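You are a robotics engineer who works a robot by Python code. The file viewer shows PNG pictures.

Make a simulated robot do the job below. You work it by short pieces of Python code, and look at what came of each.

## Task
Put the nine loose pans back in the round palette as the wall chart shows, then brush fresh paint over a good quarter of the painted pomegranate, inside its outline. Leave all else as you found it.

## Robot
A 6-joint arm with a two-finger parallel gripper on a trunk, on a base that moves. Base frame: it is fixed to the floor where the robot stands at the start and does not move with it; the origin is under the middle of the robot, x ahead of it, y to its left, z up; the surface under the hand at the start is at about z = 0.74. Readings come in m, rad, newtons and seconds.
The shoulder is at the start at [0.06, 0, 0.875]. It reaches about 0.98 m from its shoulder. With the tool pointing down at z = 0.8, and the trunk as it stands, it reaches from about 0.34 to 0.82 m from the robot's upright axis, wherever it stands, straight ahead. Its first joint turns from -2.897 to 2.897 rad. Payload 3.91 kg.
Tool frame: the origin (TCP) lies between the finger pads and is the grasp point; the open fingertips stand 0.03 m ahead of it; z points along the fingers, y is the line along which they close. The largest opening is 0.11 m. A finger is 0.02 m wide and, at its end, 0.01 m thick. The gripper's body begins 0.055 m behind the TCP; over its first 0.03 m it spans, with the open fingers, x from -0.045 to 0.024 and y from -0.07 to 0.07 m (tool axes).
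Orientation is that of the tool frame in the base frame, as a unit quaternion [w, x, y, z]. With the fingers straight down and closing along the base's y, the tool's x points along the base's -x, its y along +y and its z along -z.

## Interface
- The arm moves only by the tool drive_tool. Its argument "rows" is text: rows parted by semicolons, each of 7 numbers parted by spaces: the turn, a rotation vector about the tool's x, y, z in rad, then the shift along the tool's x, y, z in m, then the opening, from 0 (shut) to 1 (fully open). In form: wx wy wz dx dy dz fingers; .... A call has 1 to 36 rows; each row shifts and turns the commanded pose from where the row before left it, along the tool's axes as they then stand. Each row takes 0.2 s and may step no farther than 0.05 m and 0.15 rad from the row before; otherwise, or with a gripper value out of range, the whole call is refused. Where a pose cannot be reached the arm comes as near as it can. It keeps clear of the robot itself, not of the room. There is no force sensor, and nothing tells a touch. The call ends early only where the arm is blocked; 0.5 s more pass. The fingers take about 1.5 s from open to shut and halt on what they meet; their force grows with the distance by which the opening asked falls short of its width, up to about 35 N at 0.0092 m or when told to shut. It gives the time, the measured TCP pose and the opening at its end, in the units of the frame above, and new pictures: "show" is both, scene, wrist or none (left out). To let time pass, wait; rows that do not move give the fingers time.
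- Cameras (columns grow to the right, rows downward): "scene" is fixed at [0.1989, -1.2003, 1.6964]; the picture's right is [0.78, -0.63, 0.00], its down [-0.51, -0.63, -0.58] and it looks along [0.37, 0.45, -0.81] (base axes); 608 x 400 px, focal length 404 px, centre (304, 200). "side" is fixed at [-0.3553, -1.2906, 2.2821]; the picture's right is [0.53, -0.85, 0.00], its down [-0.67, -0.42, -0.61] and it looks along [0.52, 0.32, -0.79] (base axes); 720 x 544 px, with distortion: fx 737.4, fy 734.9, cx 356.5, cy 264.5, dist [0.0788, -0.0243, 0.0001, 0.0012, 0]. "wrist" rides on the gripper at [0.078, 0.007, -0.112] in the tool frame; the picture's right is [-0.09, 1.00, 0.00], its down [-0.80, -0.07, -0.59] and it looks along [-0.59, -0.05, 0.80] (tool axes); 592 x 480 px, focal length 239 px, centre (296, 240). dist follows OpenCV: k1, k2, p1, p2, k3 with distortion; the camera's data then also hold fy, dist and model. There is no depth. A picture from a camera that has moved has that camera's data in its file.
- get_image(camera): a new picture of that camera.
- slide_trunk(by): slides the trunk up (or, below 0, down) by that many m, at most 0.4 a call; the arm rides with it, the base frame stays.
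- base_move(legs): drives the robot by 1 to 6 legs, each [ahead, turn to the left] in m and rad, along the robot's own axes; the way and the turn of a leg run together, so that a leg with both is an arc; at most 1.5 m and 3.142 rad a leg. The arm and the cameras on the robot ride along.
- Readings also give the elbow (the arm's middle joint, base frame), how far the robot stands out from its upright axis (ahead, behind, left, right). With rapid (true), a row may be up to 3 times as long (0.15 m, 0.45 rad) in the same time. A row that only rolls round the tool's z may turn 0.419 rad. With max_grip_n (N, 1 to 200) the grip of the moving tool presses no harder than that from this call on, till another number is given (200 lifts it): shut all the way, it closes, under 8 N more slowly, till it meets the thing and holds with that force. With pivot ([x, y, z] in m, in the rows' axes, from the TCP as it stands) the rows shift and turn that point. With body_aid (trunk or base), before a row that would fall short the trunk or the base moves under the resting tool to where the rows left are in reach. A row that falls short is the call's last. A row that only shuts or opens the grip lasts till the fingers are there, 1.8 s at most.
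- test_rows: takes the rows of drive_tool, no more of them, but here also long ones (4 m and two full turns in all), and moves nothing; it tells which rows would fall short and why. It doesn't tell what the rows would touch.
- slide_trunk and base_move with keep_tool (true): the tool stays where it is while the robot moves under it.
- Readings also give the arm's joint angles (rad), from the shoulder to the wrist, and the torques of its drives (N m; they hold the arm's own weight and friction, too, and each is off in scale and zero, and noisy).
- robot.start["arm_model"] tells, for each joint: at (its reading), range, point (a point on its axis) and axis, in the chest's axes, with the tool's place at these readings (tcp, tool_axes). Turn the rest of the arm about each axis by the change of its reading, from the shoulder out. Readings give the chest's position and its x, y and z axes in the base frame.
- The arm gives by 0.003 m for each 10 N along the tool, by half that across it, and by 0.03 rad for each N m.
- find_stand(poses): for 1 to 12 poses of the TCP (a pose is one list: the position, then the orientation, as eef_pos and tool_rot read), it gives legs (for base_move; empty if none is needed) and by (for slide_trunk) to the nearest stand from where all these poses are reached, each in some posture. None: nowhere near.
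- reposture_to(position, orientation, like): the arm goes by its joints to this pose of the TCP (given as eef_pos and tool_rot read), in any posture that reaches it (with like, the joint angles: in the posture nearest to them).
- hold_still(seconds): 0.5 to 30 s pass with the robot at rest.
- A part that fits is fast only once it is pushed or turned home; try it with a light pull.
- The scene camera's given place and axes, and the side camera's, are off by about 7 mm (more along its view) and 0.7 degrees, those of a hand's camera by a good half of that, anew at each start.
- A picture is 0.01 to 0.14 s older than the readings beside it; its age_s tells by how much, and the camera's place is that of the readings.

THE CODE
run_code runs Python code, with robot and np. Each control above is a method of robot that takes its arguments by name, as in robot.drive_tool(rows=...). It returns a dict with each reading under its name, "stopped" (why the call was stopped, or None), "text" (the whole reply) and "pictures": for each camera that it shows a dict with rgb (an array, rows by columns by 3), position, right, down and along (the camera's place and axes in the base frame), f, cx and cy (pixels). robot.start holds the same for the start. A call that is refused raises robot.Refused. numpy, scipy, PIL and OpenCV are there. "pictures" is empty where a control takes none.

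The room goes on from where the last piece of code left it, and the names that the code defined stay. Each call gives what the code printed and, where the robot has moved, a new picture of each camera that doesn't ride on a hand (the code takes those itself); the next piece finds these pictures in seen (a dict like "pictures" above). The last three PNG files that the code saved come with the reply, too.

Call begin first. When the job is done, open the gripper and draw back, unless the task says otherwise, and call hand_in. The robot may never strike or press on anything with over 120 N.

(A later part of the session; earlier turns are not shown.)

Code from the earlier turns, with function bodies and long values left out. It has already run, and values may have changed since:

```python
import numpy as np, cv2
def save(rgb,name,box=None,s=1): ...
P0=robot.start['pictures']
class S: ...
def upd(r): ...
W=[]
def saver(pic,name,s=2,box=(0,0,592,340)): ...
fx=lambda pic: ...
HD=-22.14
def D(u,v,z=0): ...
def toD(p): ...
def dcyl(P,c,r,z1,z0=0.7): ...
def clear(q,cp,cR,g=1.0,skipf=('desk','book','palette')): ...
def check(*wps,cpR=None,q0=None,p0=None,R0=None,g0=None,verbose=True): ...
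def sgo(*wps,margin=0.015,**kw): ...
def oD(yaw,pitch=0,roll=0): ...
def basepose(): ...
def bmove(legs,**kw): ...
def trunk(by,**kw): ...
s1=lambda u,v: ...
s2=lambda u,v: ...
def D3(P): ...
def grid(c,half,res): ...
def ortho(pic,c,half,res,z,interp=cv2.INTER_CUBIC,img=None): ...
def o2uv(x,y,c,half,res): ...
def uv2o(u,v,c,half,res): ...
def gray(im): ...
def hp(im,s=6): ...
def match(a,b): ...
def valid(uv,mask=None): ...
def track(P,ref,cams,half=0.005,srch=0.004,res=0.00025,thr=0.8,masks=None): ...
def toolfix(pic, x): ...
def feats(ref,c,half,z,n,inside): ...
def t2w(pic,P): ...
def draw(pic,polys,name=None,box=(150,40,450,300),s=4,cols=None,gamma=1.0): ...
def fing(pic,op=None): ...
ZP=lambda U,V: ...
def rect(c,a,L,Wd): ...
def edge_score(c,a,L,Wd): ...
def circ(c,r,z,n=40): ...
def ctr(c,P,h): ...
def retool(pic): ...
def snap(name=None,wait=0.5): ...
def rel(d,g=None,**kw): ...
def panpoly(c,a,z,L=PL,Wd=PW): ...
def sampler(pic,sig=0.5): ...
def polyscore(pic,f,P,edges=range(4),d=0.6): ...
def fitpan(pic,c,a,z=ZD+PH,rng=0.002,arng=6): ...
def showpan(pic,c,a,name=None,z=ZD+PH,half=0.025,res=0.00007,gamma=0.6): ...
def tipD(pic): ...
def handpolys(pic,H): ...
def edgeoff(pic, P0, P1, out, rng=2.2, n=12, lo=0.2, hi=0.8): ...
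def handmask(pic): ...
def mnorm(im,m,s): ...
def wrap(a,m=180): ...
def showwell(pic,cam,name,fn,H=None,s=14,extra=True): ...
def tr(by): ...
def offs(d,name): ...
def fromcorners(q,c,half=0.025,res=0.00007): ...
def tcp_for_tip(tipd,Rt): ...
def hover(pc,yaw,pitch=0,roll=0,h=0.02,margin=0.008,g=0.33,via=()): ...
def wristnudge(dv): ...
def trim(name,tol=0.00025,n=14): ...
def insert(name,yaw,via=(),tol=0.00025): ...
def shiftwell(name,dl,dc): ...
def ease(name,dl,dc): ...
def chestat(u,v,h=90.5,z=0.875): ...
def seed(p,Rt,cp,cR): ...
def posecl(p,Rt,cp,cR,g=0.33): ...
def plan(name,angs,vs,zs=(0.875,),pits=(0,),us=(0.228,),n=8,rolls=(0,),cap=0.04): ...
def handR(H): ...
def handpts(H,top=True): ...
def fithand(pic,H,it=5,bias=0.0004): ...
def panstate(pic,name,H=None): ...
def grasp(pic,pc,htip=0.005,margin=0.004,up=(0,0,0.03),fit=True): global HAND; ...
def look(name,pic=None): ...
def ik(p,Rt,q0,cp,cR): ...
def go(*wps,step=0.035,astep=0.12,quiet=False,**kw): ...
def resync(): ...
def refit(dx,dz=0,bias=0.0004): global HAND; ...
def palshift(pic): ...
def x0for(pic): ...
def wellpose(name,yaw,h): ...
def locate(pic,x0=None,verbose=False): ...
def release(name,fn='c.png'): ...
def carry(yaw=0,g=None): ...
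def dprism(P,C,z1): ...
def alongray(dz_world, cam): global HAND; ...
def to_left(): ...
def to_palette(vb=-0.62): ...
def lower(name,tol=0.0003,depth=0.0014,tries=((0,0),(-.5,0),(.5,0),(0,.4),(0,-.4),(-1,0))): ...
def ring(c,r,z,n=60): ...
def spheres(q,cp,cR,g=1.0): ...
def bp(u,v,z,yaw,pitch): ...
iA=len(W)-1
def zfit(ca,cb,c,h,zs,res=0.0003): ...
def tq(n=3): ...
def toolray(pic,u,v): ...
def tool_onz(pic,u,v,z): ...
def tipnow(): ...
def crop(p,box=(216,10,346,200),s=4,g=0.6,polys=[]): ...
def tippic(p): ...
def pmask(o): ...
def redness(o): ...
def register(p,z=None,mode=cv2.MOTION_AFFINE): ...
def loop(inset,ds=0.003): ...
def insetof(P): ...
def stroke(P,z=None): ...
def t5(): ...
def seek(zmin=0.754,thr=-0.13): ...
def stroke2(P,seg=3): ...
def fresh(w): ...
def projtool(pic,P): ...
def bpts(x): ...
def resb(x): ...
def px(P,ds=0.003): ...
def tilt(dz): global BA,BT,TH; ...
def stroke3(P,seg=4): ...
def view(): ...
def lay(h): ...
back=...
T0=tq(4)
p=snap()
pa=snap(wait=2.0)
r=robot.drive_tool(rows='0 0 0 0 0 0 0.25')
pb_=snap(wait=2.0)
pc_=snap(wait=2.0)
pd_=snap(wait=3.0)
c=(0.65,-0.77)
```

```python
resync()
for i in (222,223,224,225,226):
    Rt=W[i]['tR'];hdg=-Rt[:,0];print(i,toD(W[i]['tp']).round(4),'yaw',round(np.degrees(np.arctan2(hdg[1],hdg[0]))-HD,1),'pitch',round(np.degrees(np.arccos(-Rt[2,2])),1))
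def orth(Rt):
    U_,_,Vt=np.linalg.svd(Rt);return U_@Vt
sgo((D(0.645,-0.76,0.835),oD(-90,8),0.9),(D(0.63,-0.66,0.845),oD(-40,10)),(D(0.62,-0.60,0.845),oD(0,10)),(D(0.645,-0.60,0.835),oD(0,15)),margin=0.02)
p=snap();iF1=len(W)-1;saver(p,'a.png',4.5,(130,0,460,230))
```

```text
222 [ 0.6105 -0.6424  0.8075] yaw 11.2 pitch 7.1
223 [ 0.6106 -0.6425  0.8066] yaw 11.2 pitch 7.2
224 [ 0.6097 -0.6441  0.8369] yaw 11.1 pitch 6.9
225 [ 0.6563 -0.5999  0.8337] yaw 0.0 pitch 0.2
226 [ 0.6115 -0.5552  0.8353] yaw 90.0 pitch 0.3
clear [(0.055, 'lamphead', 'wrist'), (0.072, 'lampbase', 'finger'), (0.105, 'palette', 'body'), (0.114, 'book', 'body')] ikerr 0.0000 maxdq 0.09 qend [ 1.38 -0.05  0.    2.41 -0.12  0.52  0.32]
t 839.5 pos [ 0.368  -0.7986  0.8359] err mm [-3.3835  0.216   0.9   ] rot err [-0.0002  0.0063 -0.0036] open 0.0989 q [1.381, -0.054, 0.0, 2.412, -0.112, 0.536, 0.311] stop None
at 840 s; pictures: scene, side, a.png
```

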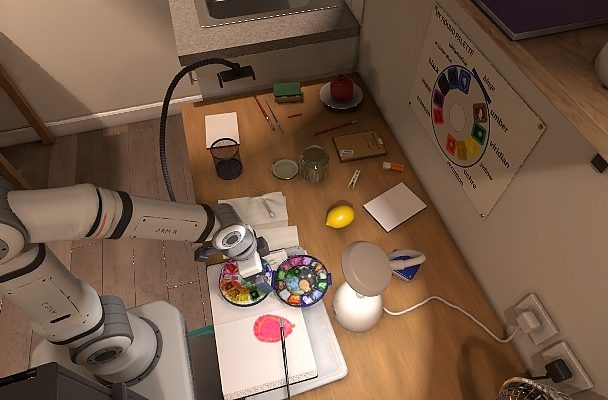

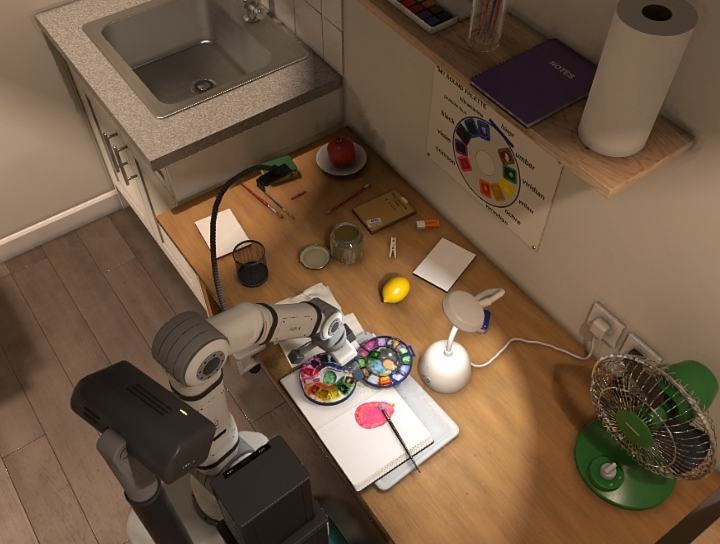

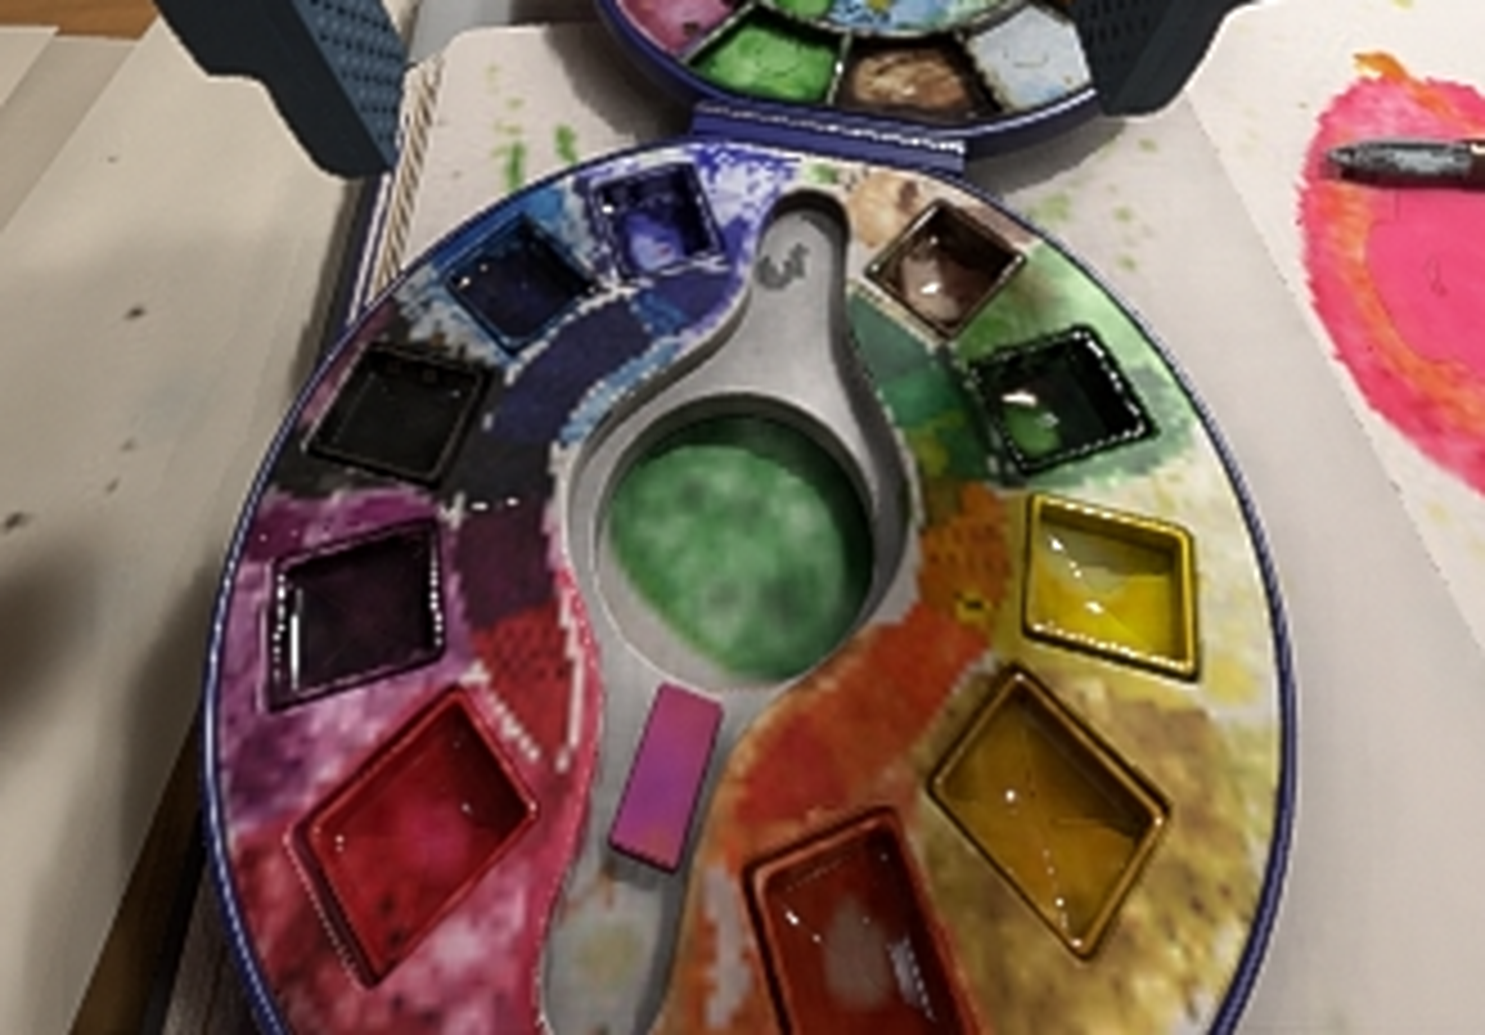

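```python
sgo((D(0.62,-0.575,0.84),oD(45,12)),(D(0.6115,-0.555,0.835),oD(88,10)),margin=0.02)
pF2=snap();iF2=len(W)-1
sgo((D(0.62,-0.59,0.84),oD(20,10)),(D(0.61,-0.635,0.835),oD(-70,10)),margin=0.02)
pF3=snap();iF3=len(W)-1
os_=[]
for i in (iF1,iF2,iF3):
    try:
        c=locate(W[i]); c=c if isinstance(c,dict) else c[0]
    except Exception as e:
        print('locate failed',e);c=fx(W[i])
    os_.append(ortho(c,(0.6015,-0.594),0.07,0.00022,0.7744)[0])
save(np.hstack([(255*(o/255.)**0.7).astype(np.uint8) for o in os_]),'a.png')
s=P0['side']['rgb'];save(cv2.resize(s[60:250,420:570],None,fx=5,fy=5,interpolation=cv2.INTER_CUBIC),'b.png')
```

```text
clear [(0.1, 'palette', 'body'), (0.108, 'clamp', 'finger'), (0.121, 'book', 'body'), (0.138, 'desk', 'shoulder')] ikerr 0.0001 maxdq 0.11 qend [ 1.36 -0.01  0.    2.36  0.25  0.76 -1.47]
t 843.2 pos [ 0.3556 -0.7443  0.8347] err mm [-1.7085  0.2097 -0.3   ] rot err [-0.0058  0.0037  0.001 ] open 0.0989 q [1.361, -0.01, 0.0, 2.356, 0.241, 0.766, -1.466] stop None
clear [(0.101, 'palette', 'body'), (0.108, 'clamp', 'finger'), (0.123, 'book', 'body'), (0.138, 'desk', 'shoulder')] ikerr 0.0000 maxdq 0.10 qend [ 1.39 -0.04  0.    2.39 -0.25  0.78  1.61]
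t 848.9 pos [ 0.3243 -0.8167  0.8347] err mm [-1.475   1.3485 -0.3   ] rot err [ 0.0005  0.0037 -0.0013] open 0.0989 q [1.389, -0.045, 0.0, 2.393, -0.243, 0.791, 1.604] stop None
locate failed operands could not be broadcast together with shapes (560,560,3) (600,600,3) 
locate failed operands could not be broadcast together with shapes (560,560,3) (600,600,3) 
locate failed operands could not be broadcast together with shapes (560,560,3) (600,600,3)
at 849 s; pictures: scene, side, a.png, b.png
```

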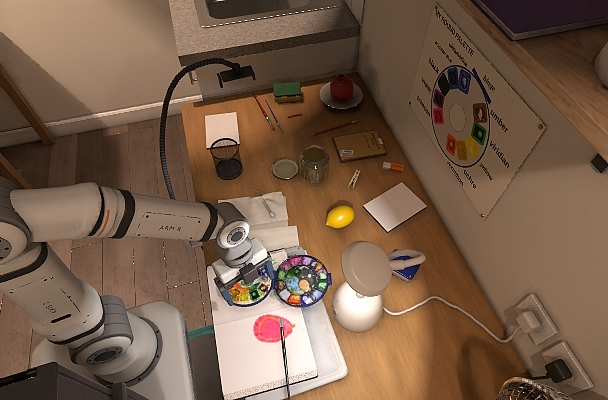

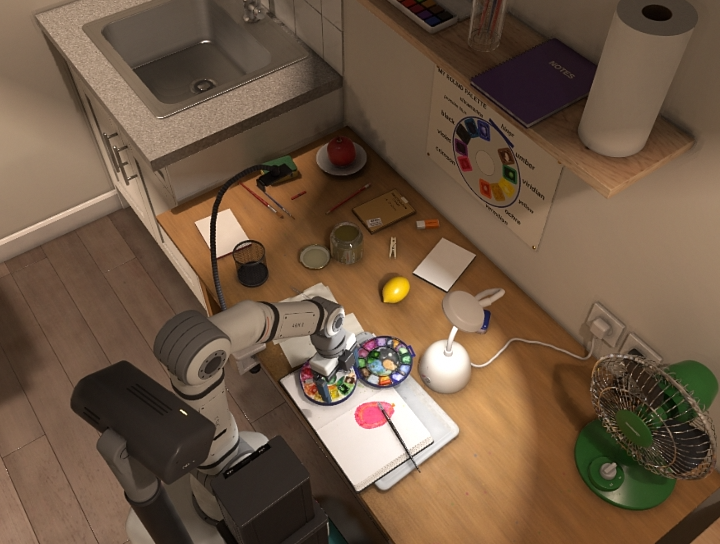

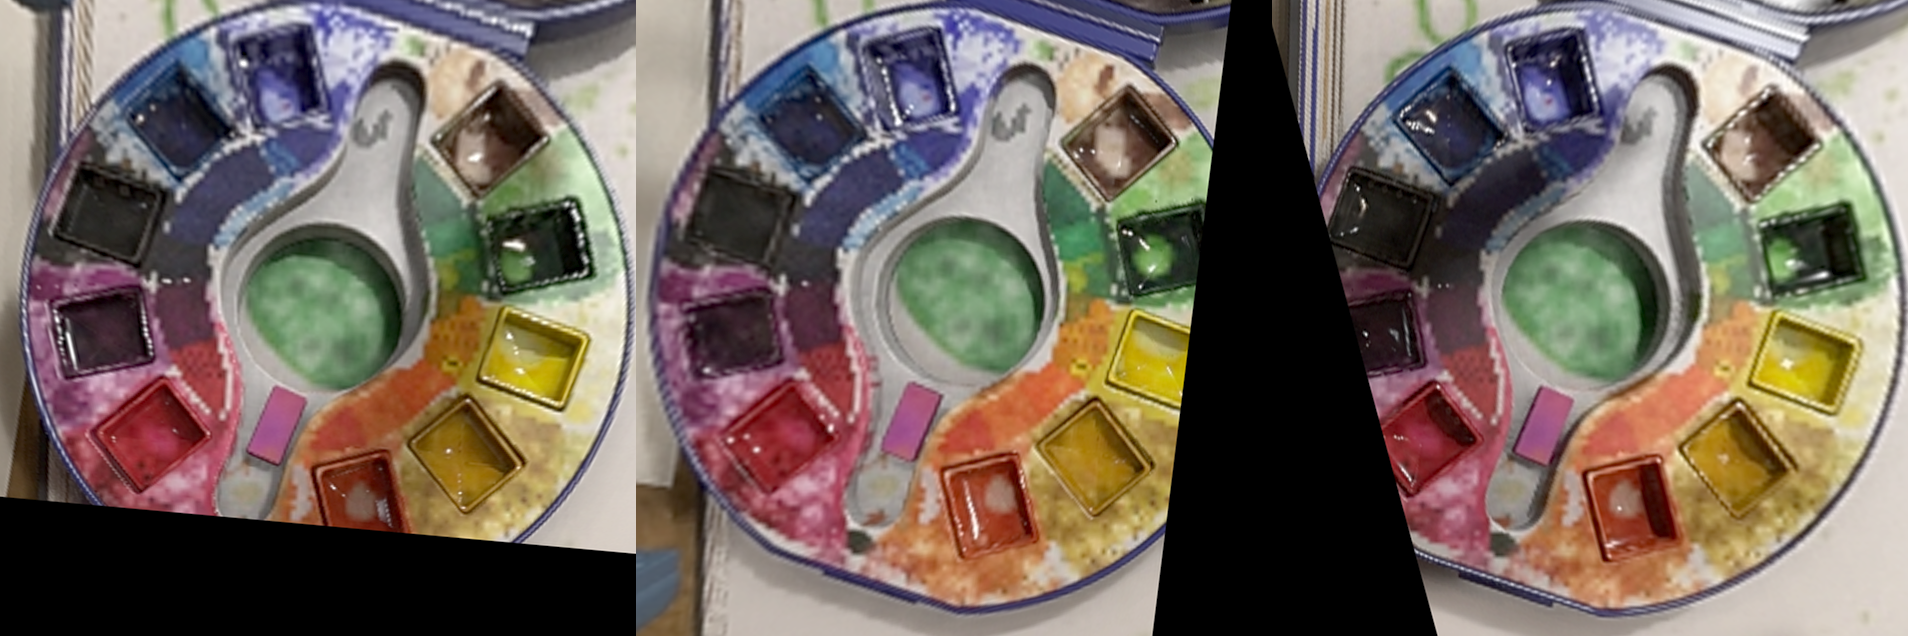

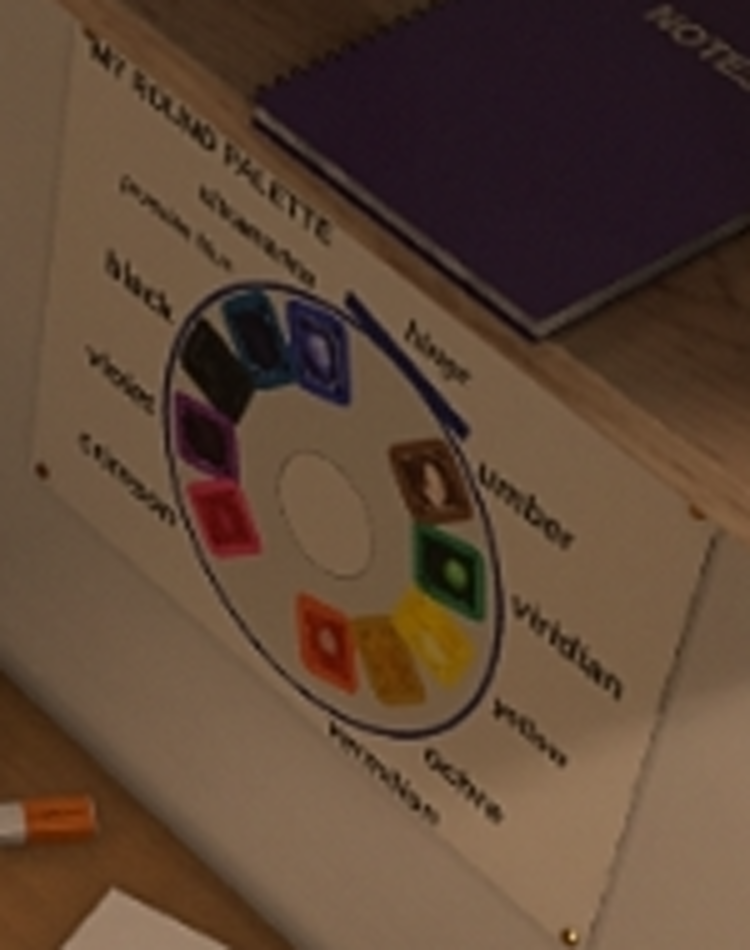

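```python
sgo((D(0.60,-0.63,0.87),oD(-30,5),1.0),(D(0.59,-0.63,0.95),oD(0,0)),(D(0.56,-0.80,1.0),oD(-15,0)),(D(0.45,-1.02,1.02),oD(-60,0)),margin=0.03)
upd(robot.hold_still(seconds=2))
for nm,fn in(('scene','a.png'),('side','b.png')):
    cur=robot.get_image(camera=nm)['pictures'][nm]['rgb'];st=P0[nm]['rgb']
    box=(170,40,470,400) if nm=='scene' else (150,110,560,520)
    sc=3 if nm=='scene' else 2.3
    f=lambda im:cv2.resize(im[box[1]:box[3],box[0]:box[2]],None,fx=sc,fy=sc,interpolation=cv2.INTER_CUBIC)
    save(np.hstack([f(st),f(cur)]),fn)
print(S.last['opening'],toD(S.mp))
```

```text
clear [(0.106, 'palette', 'body'), (0.127, 'book', 'body'), (0.131, 'lamphead', 'wrist'), (0.138, 'desk', 'shoulder')] ikerr 0.0000 maxdq 0.10 qend [ 2.76 -0.05  0.    1.85  0.    1.34 -0.11]
t 854.9 pos [ 0.0314 -1.1125  1.0223] err mm [-1.099  1.886  2.3  ] rot err [-0.0017  0.0041  0.0001] open 0.1097 q [2.759, -0.059, 0.0, 1.847, -0.003, 1.351, -0.108] stop None
0.1097 [ 0.4483 -1.0183  1.0224]
at 857 s; pictures: scene, side, a.png, b.png
```

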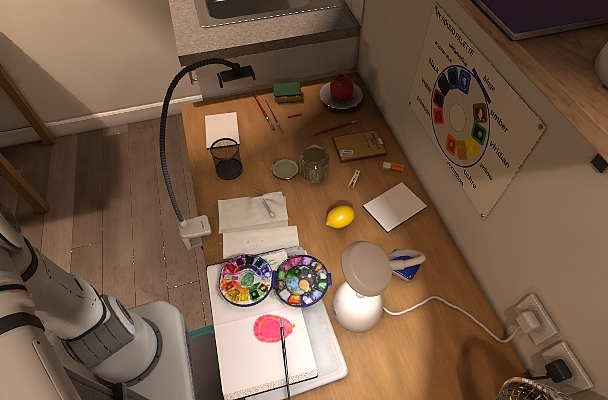

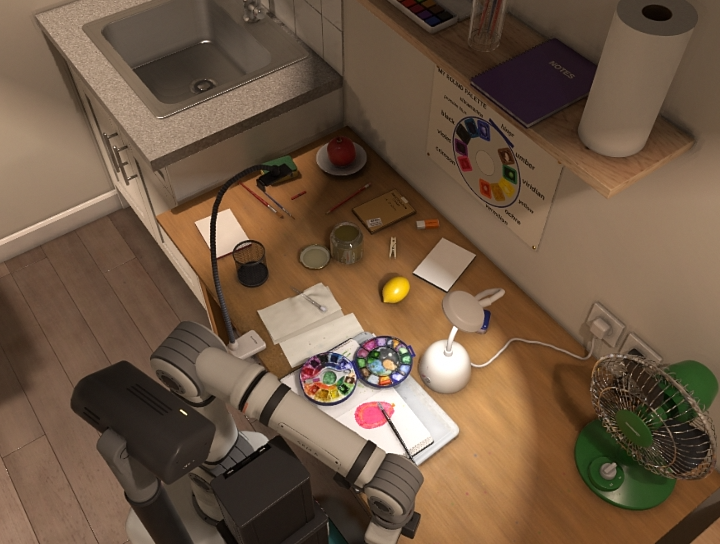

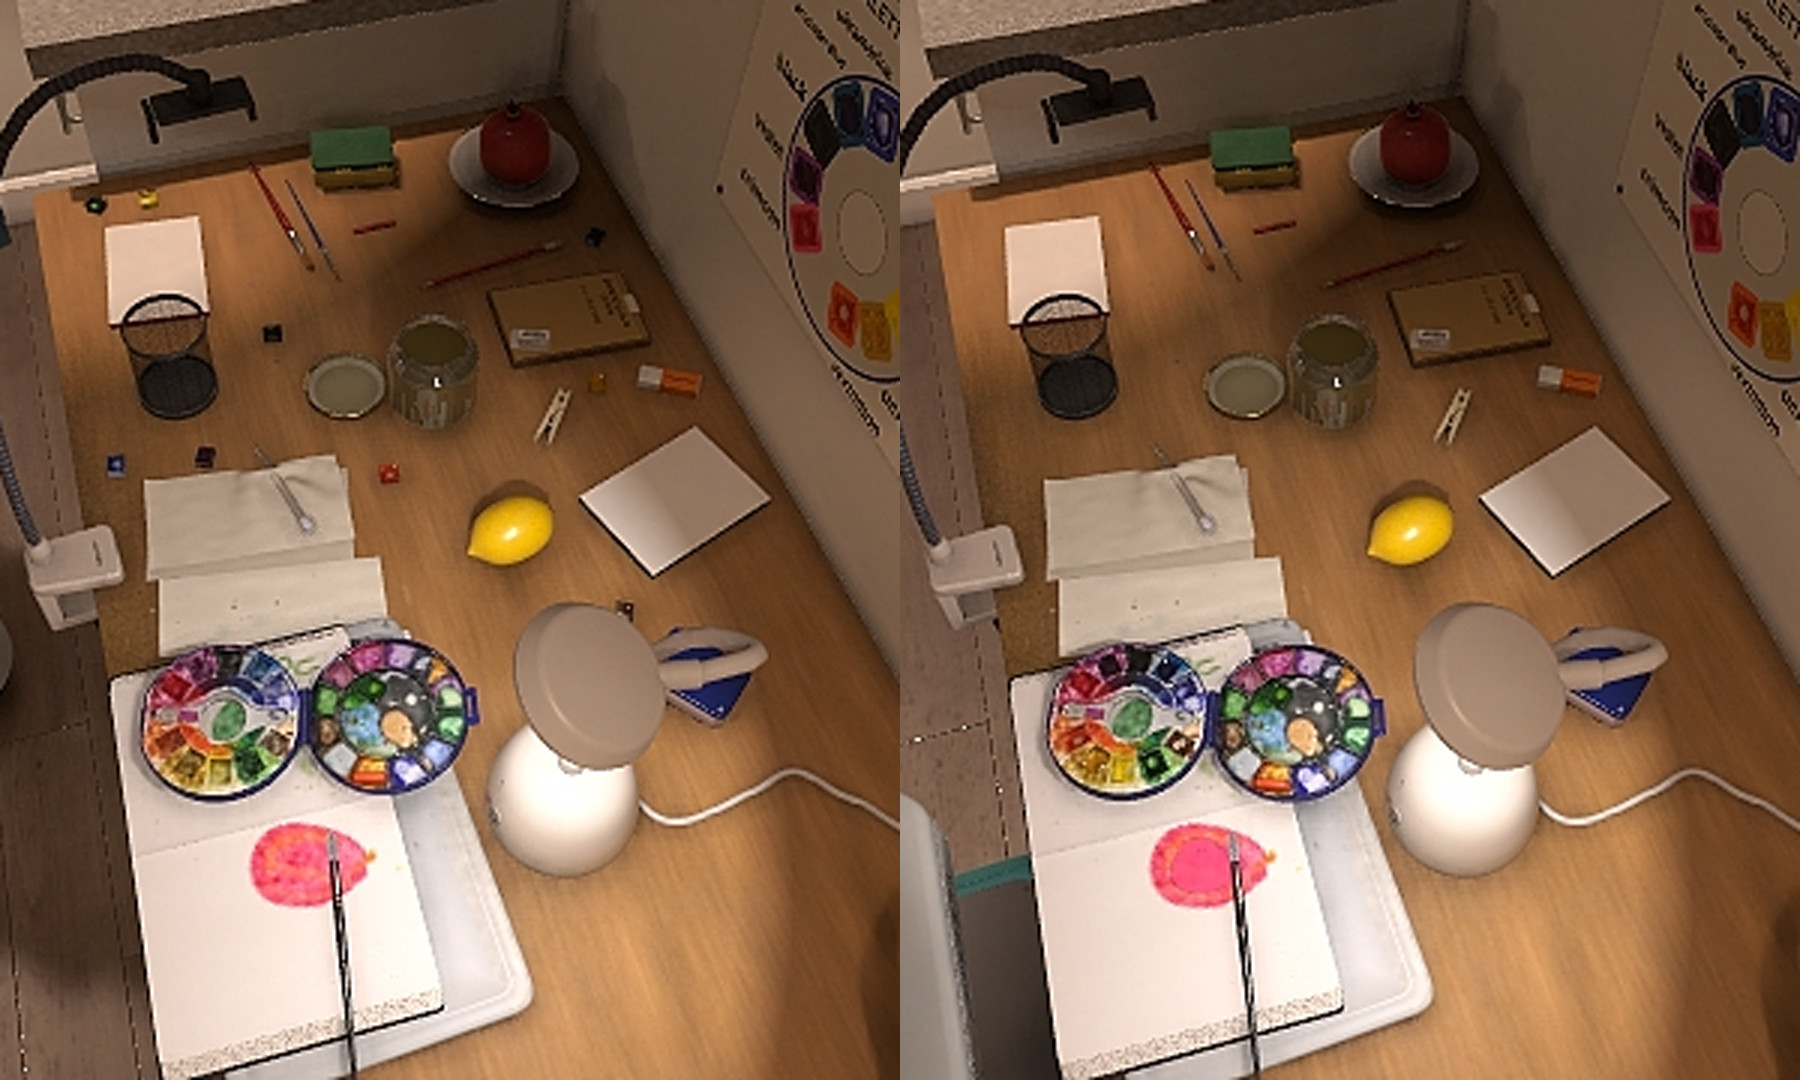

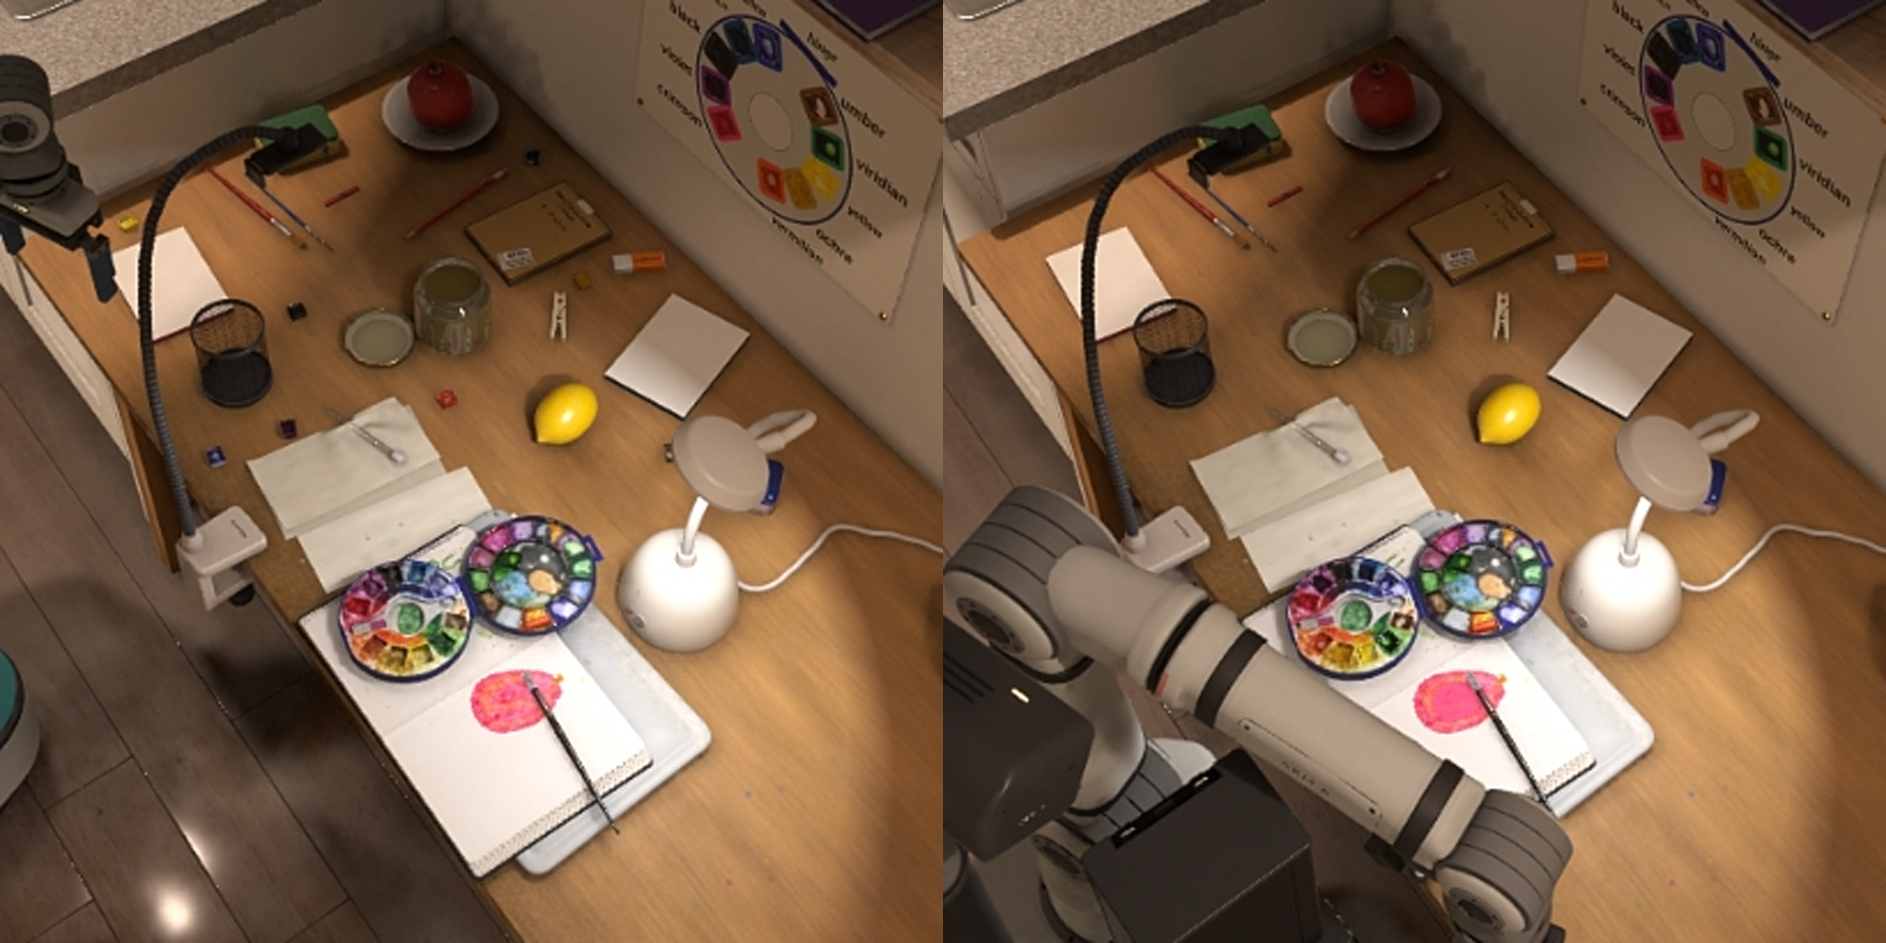

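Request:
hand_in()

```text
Handed in.
```

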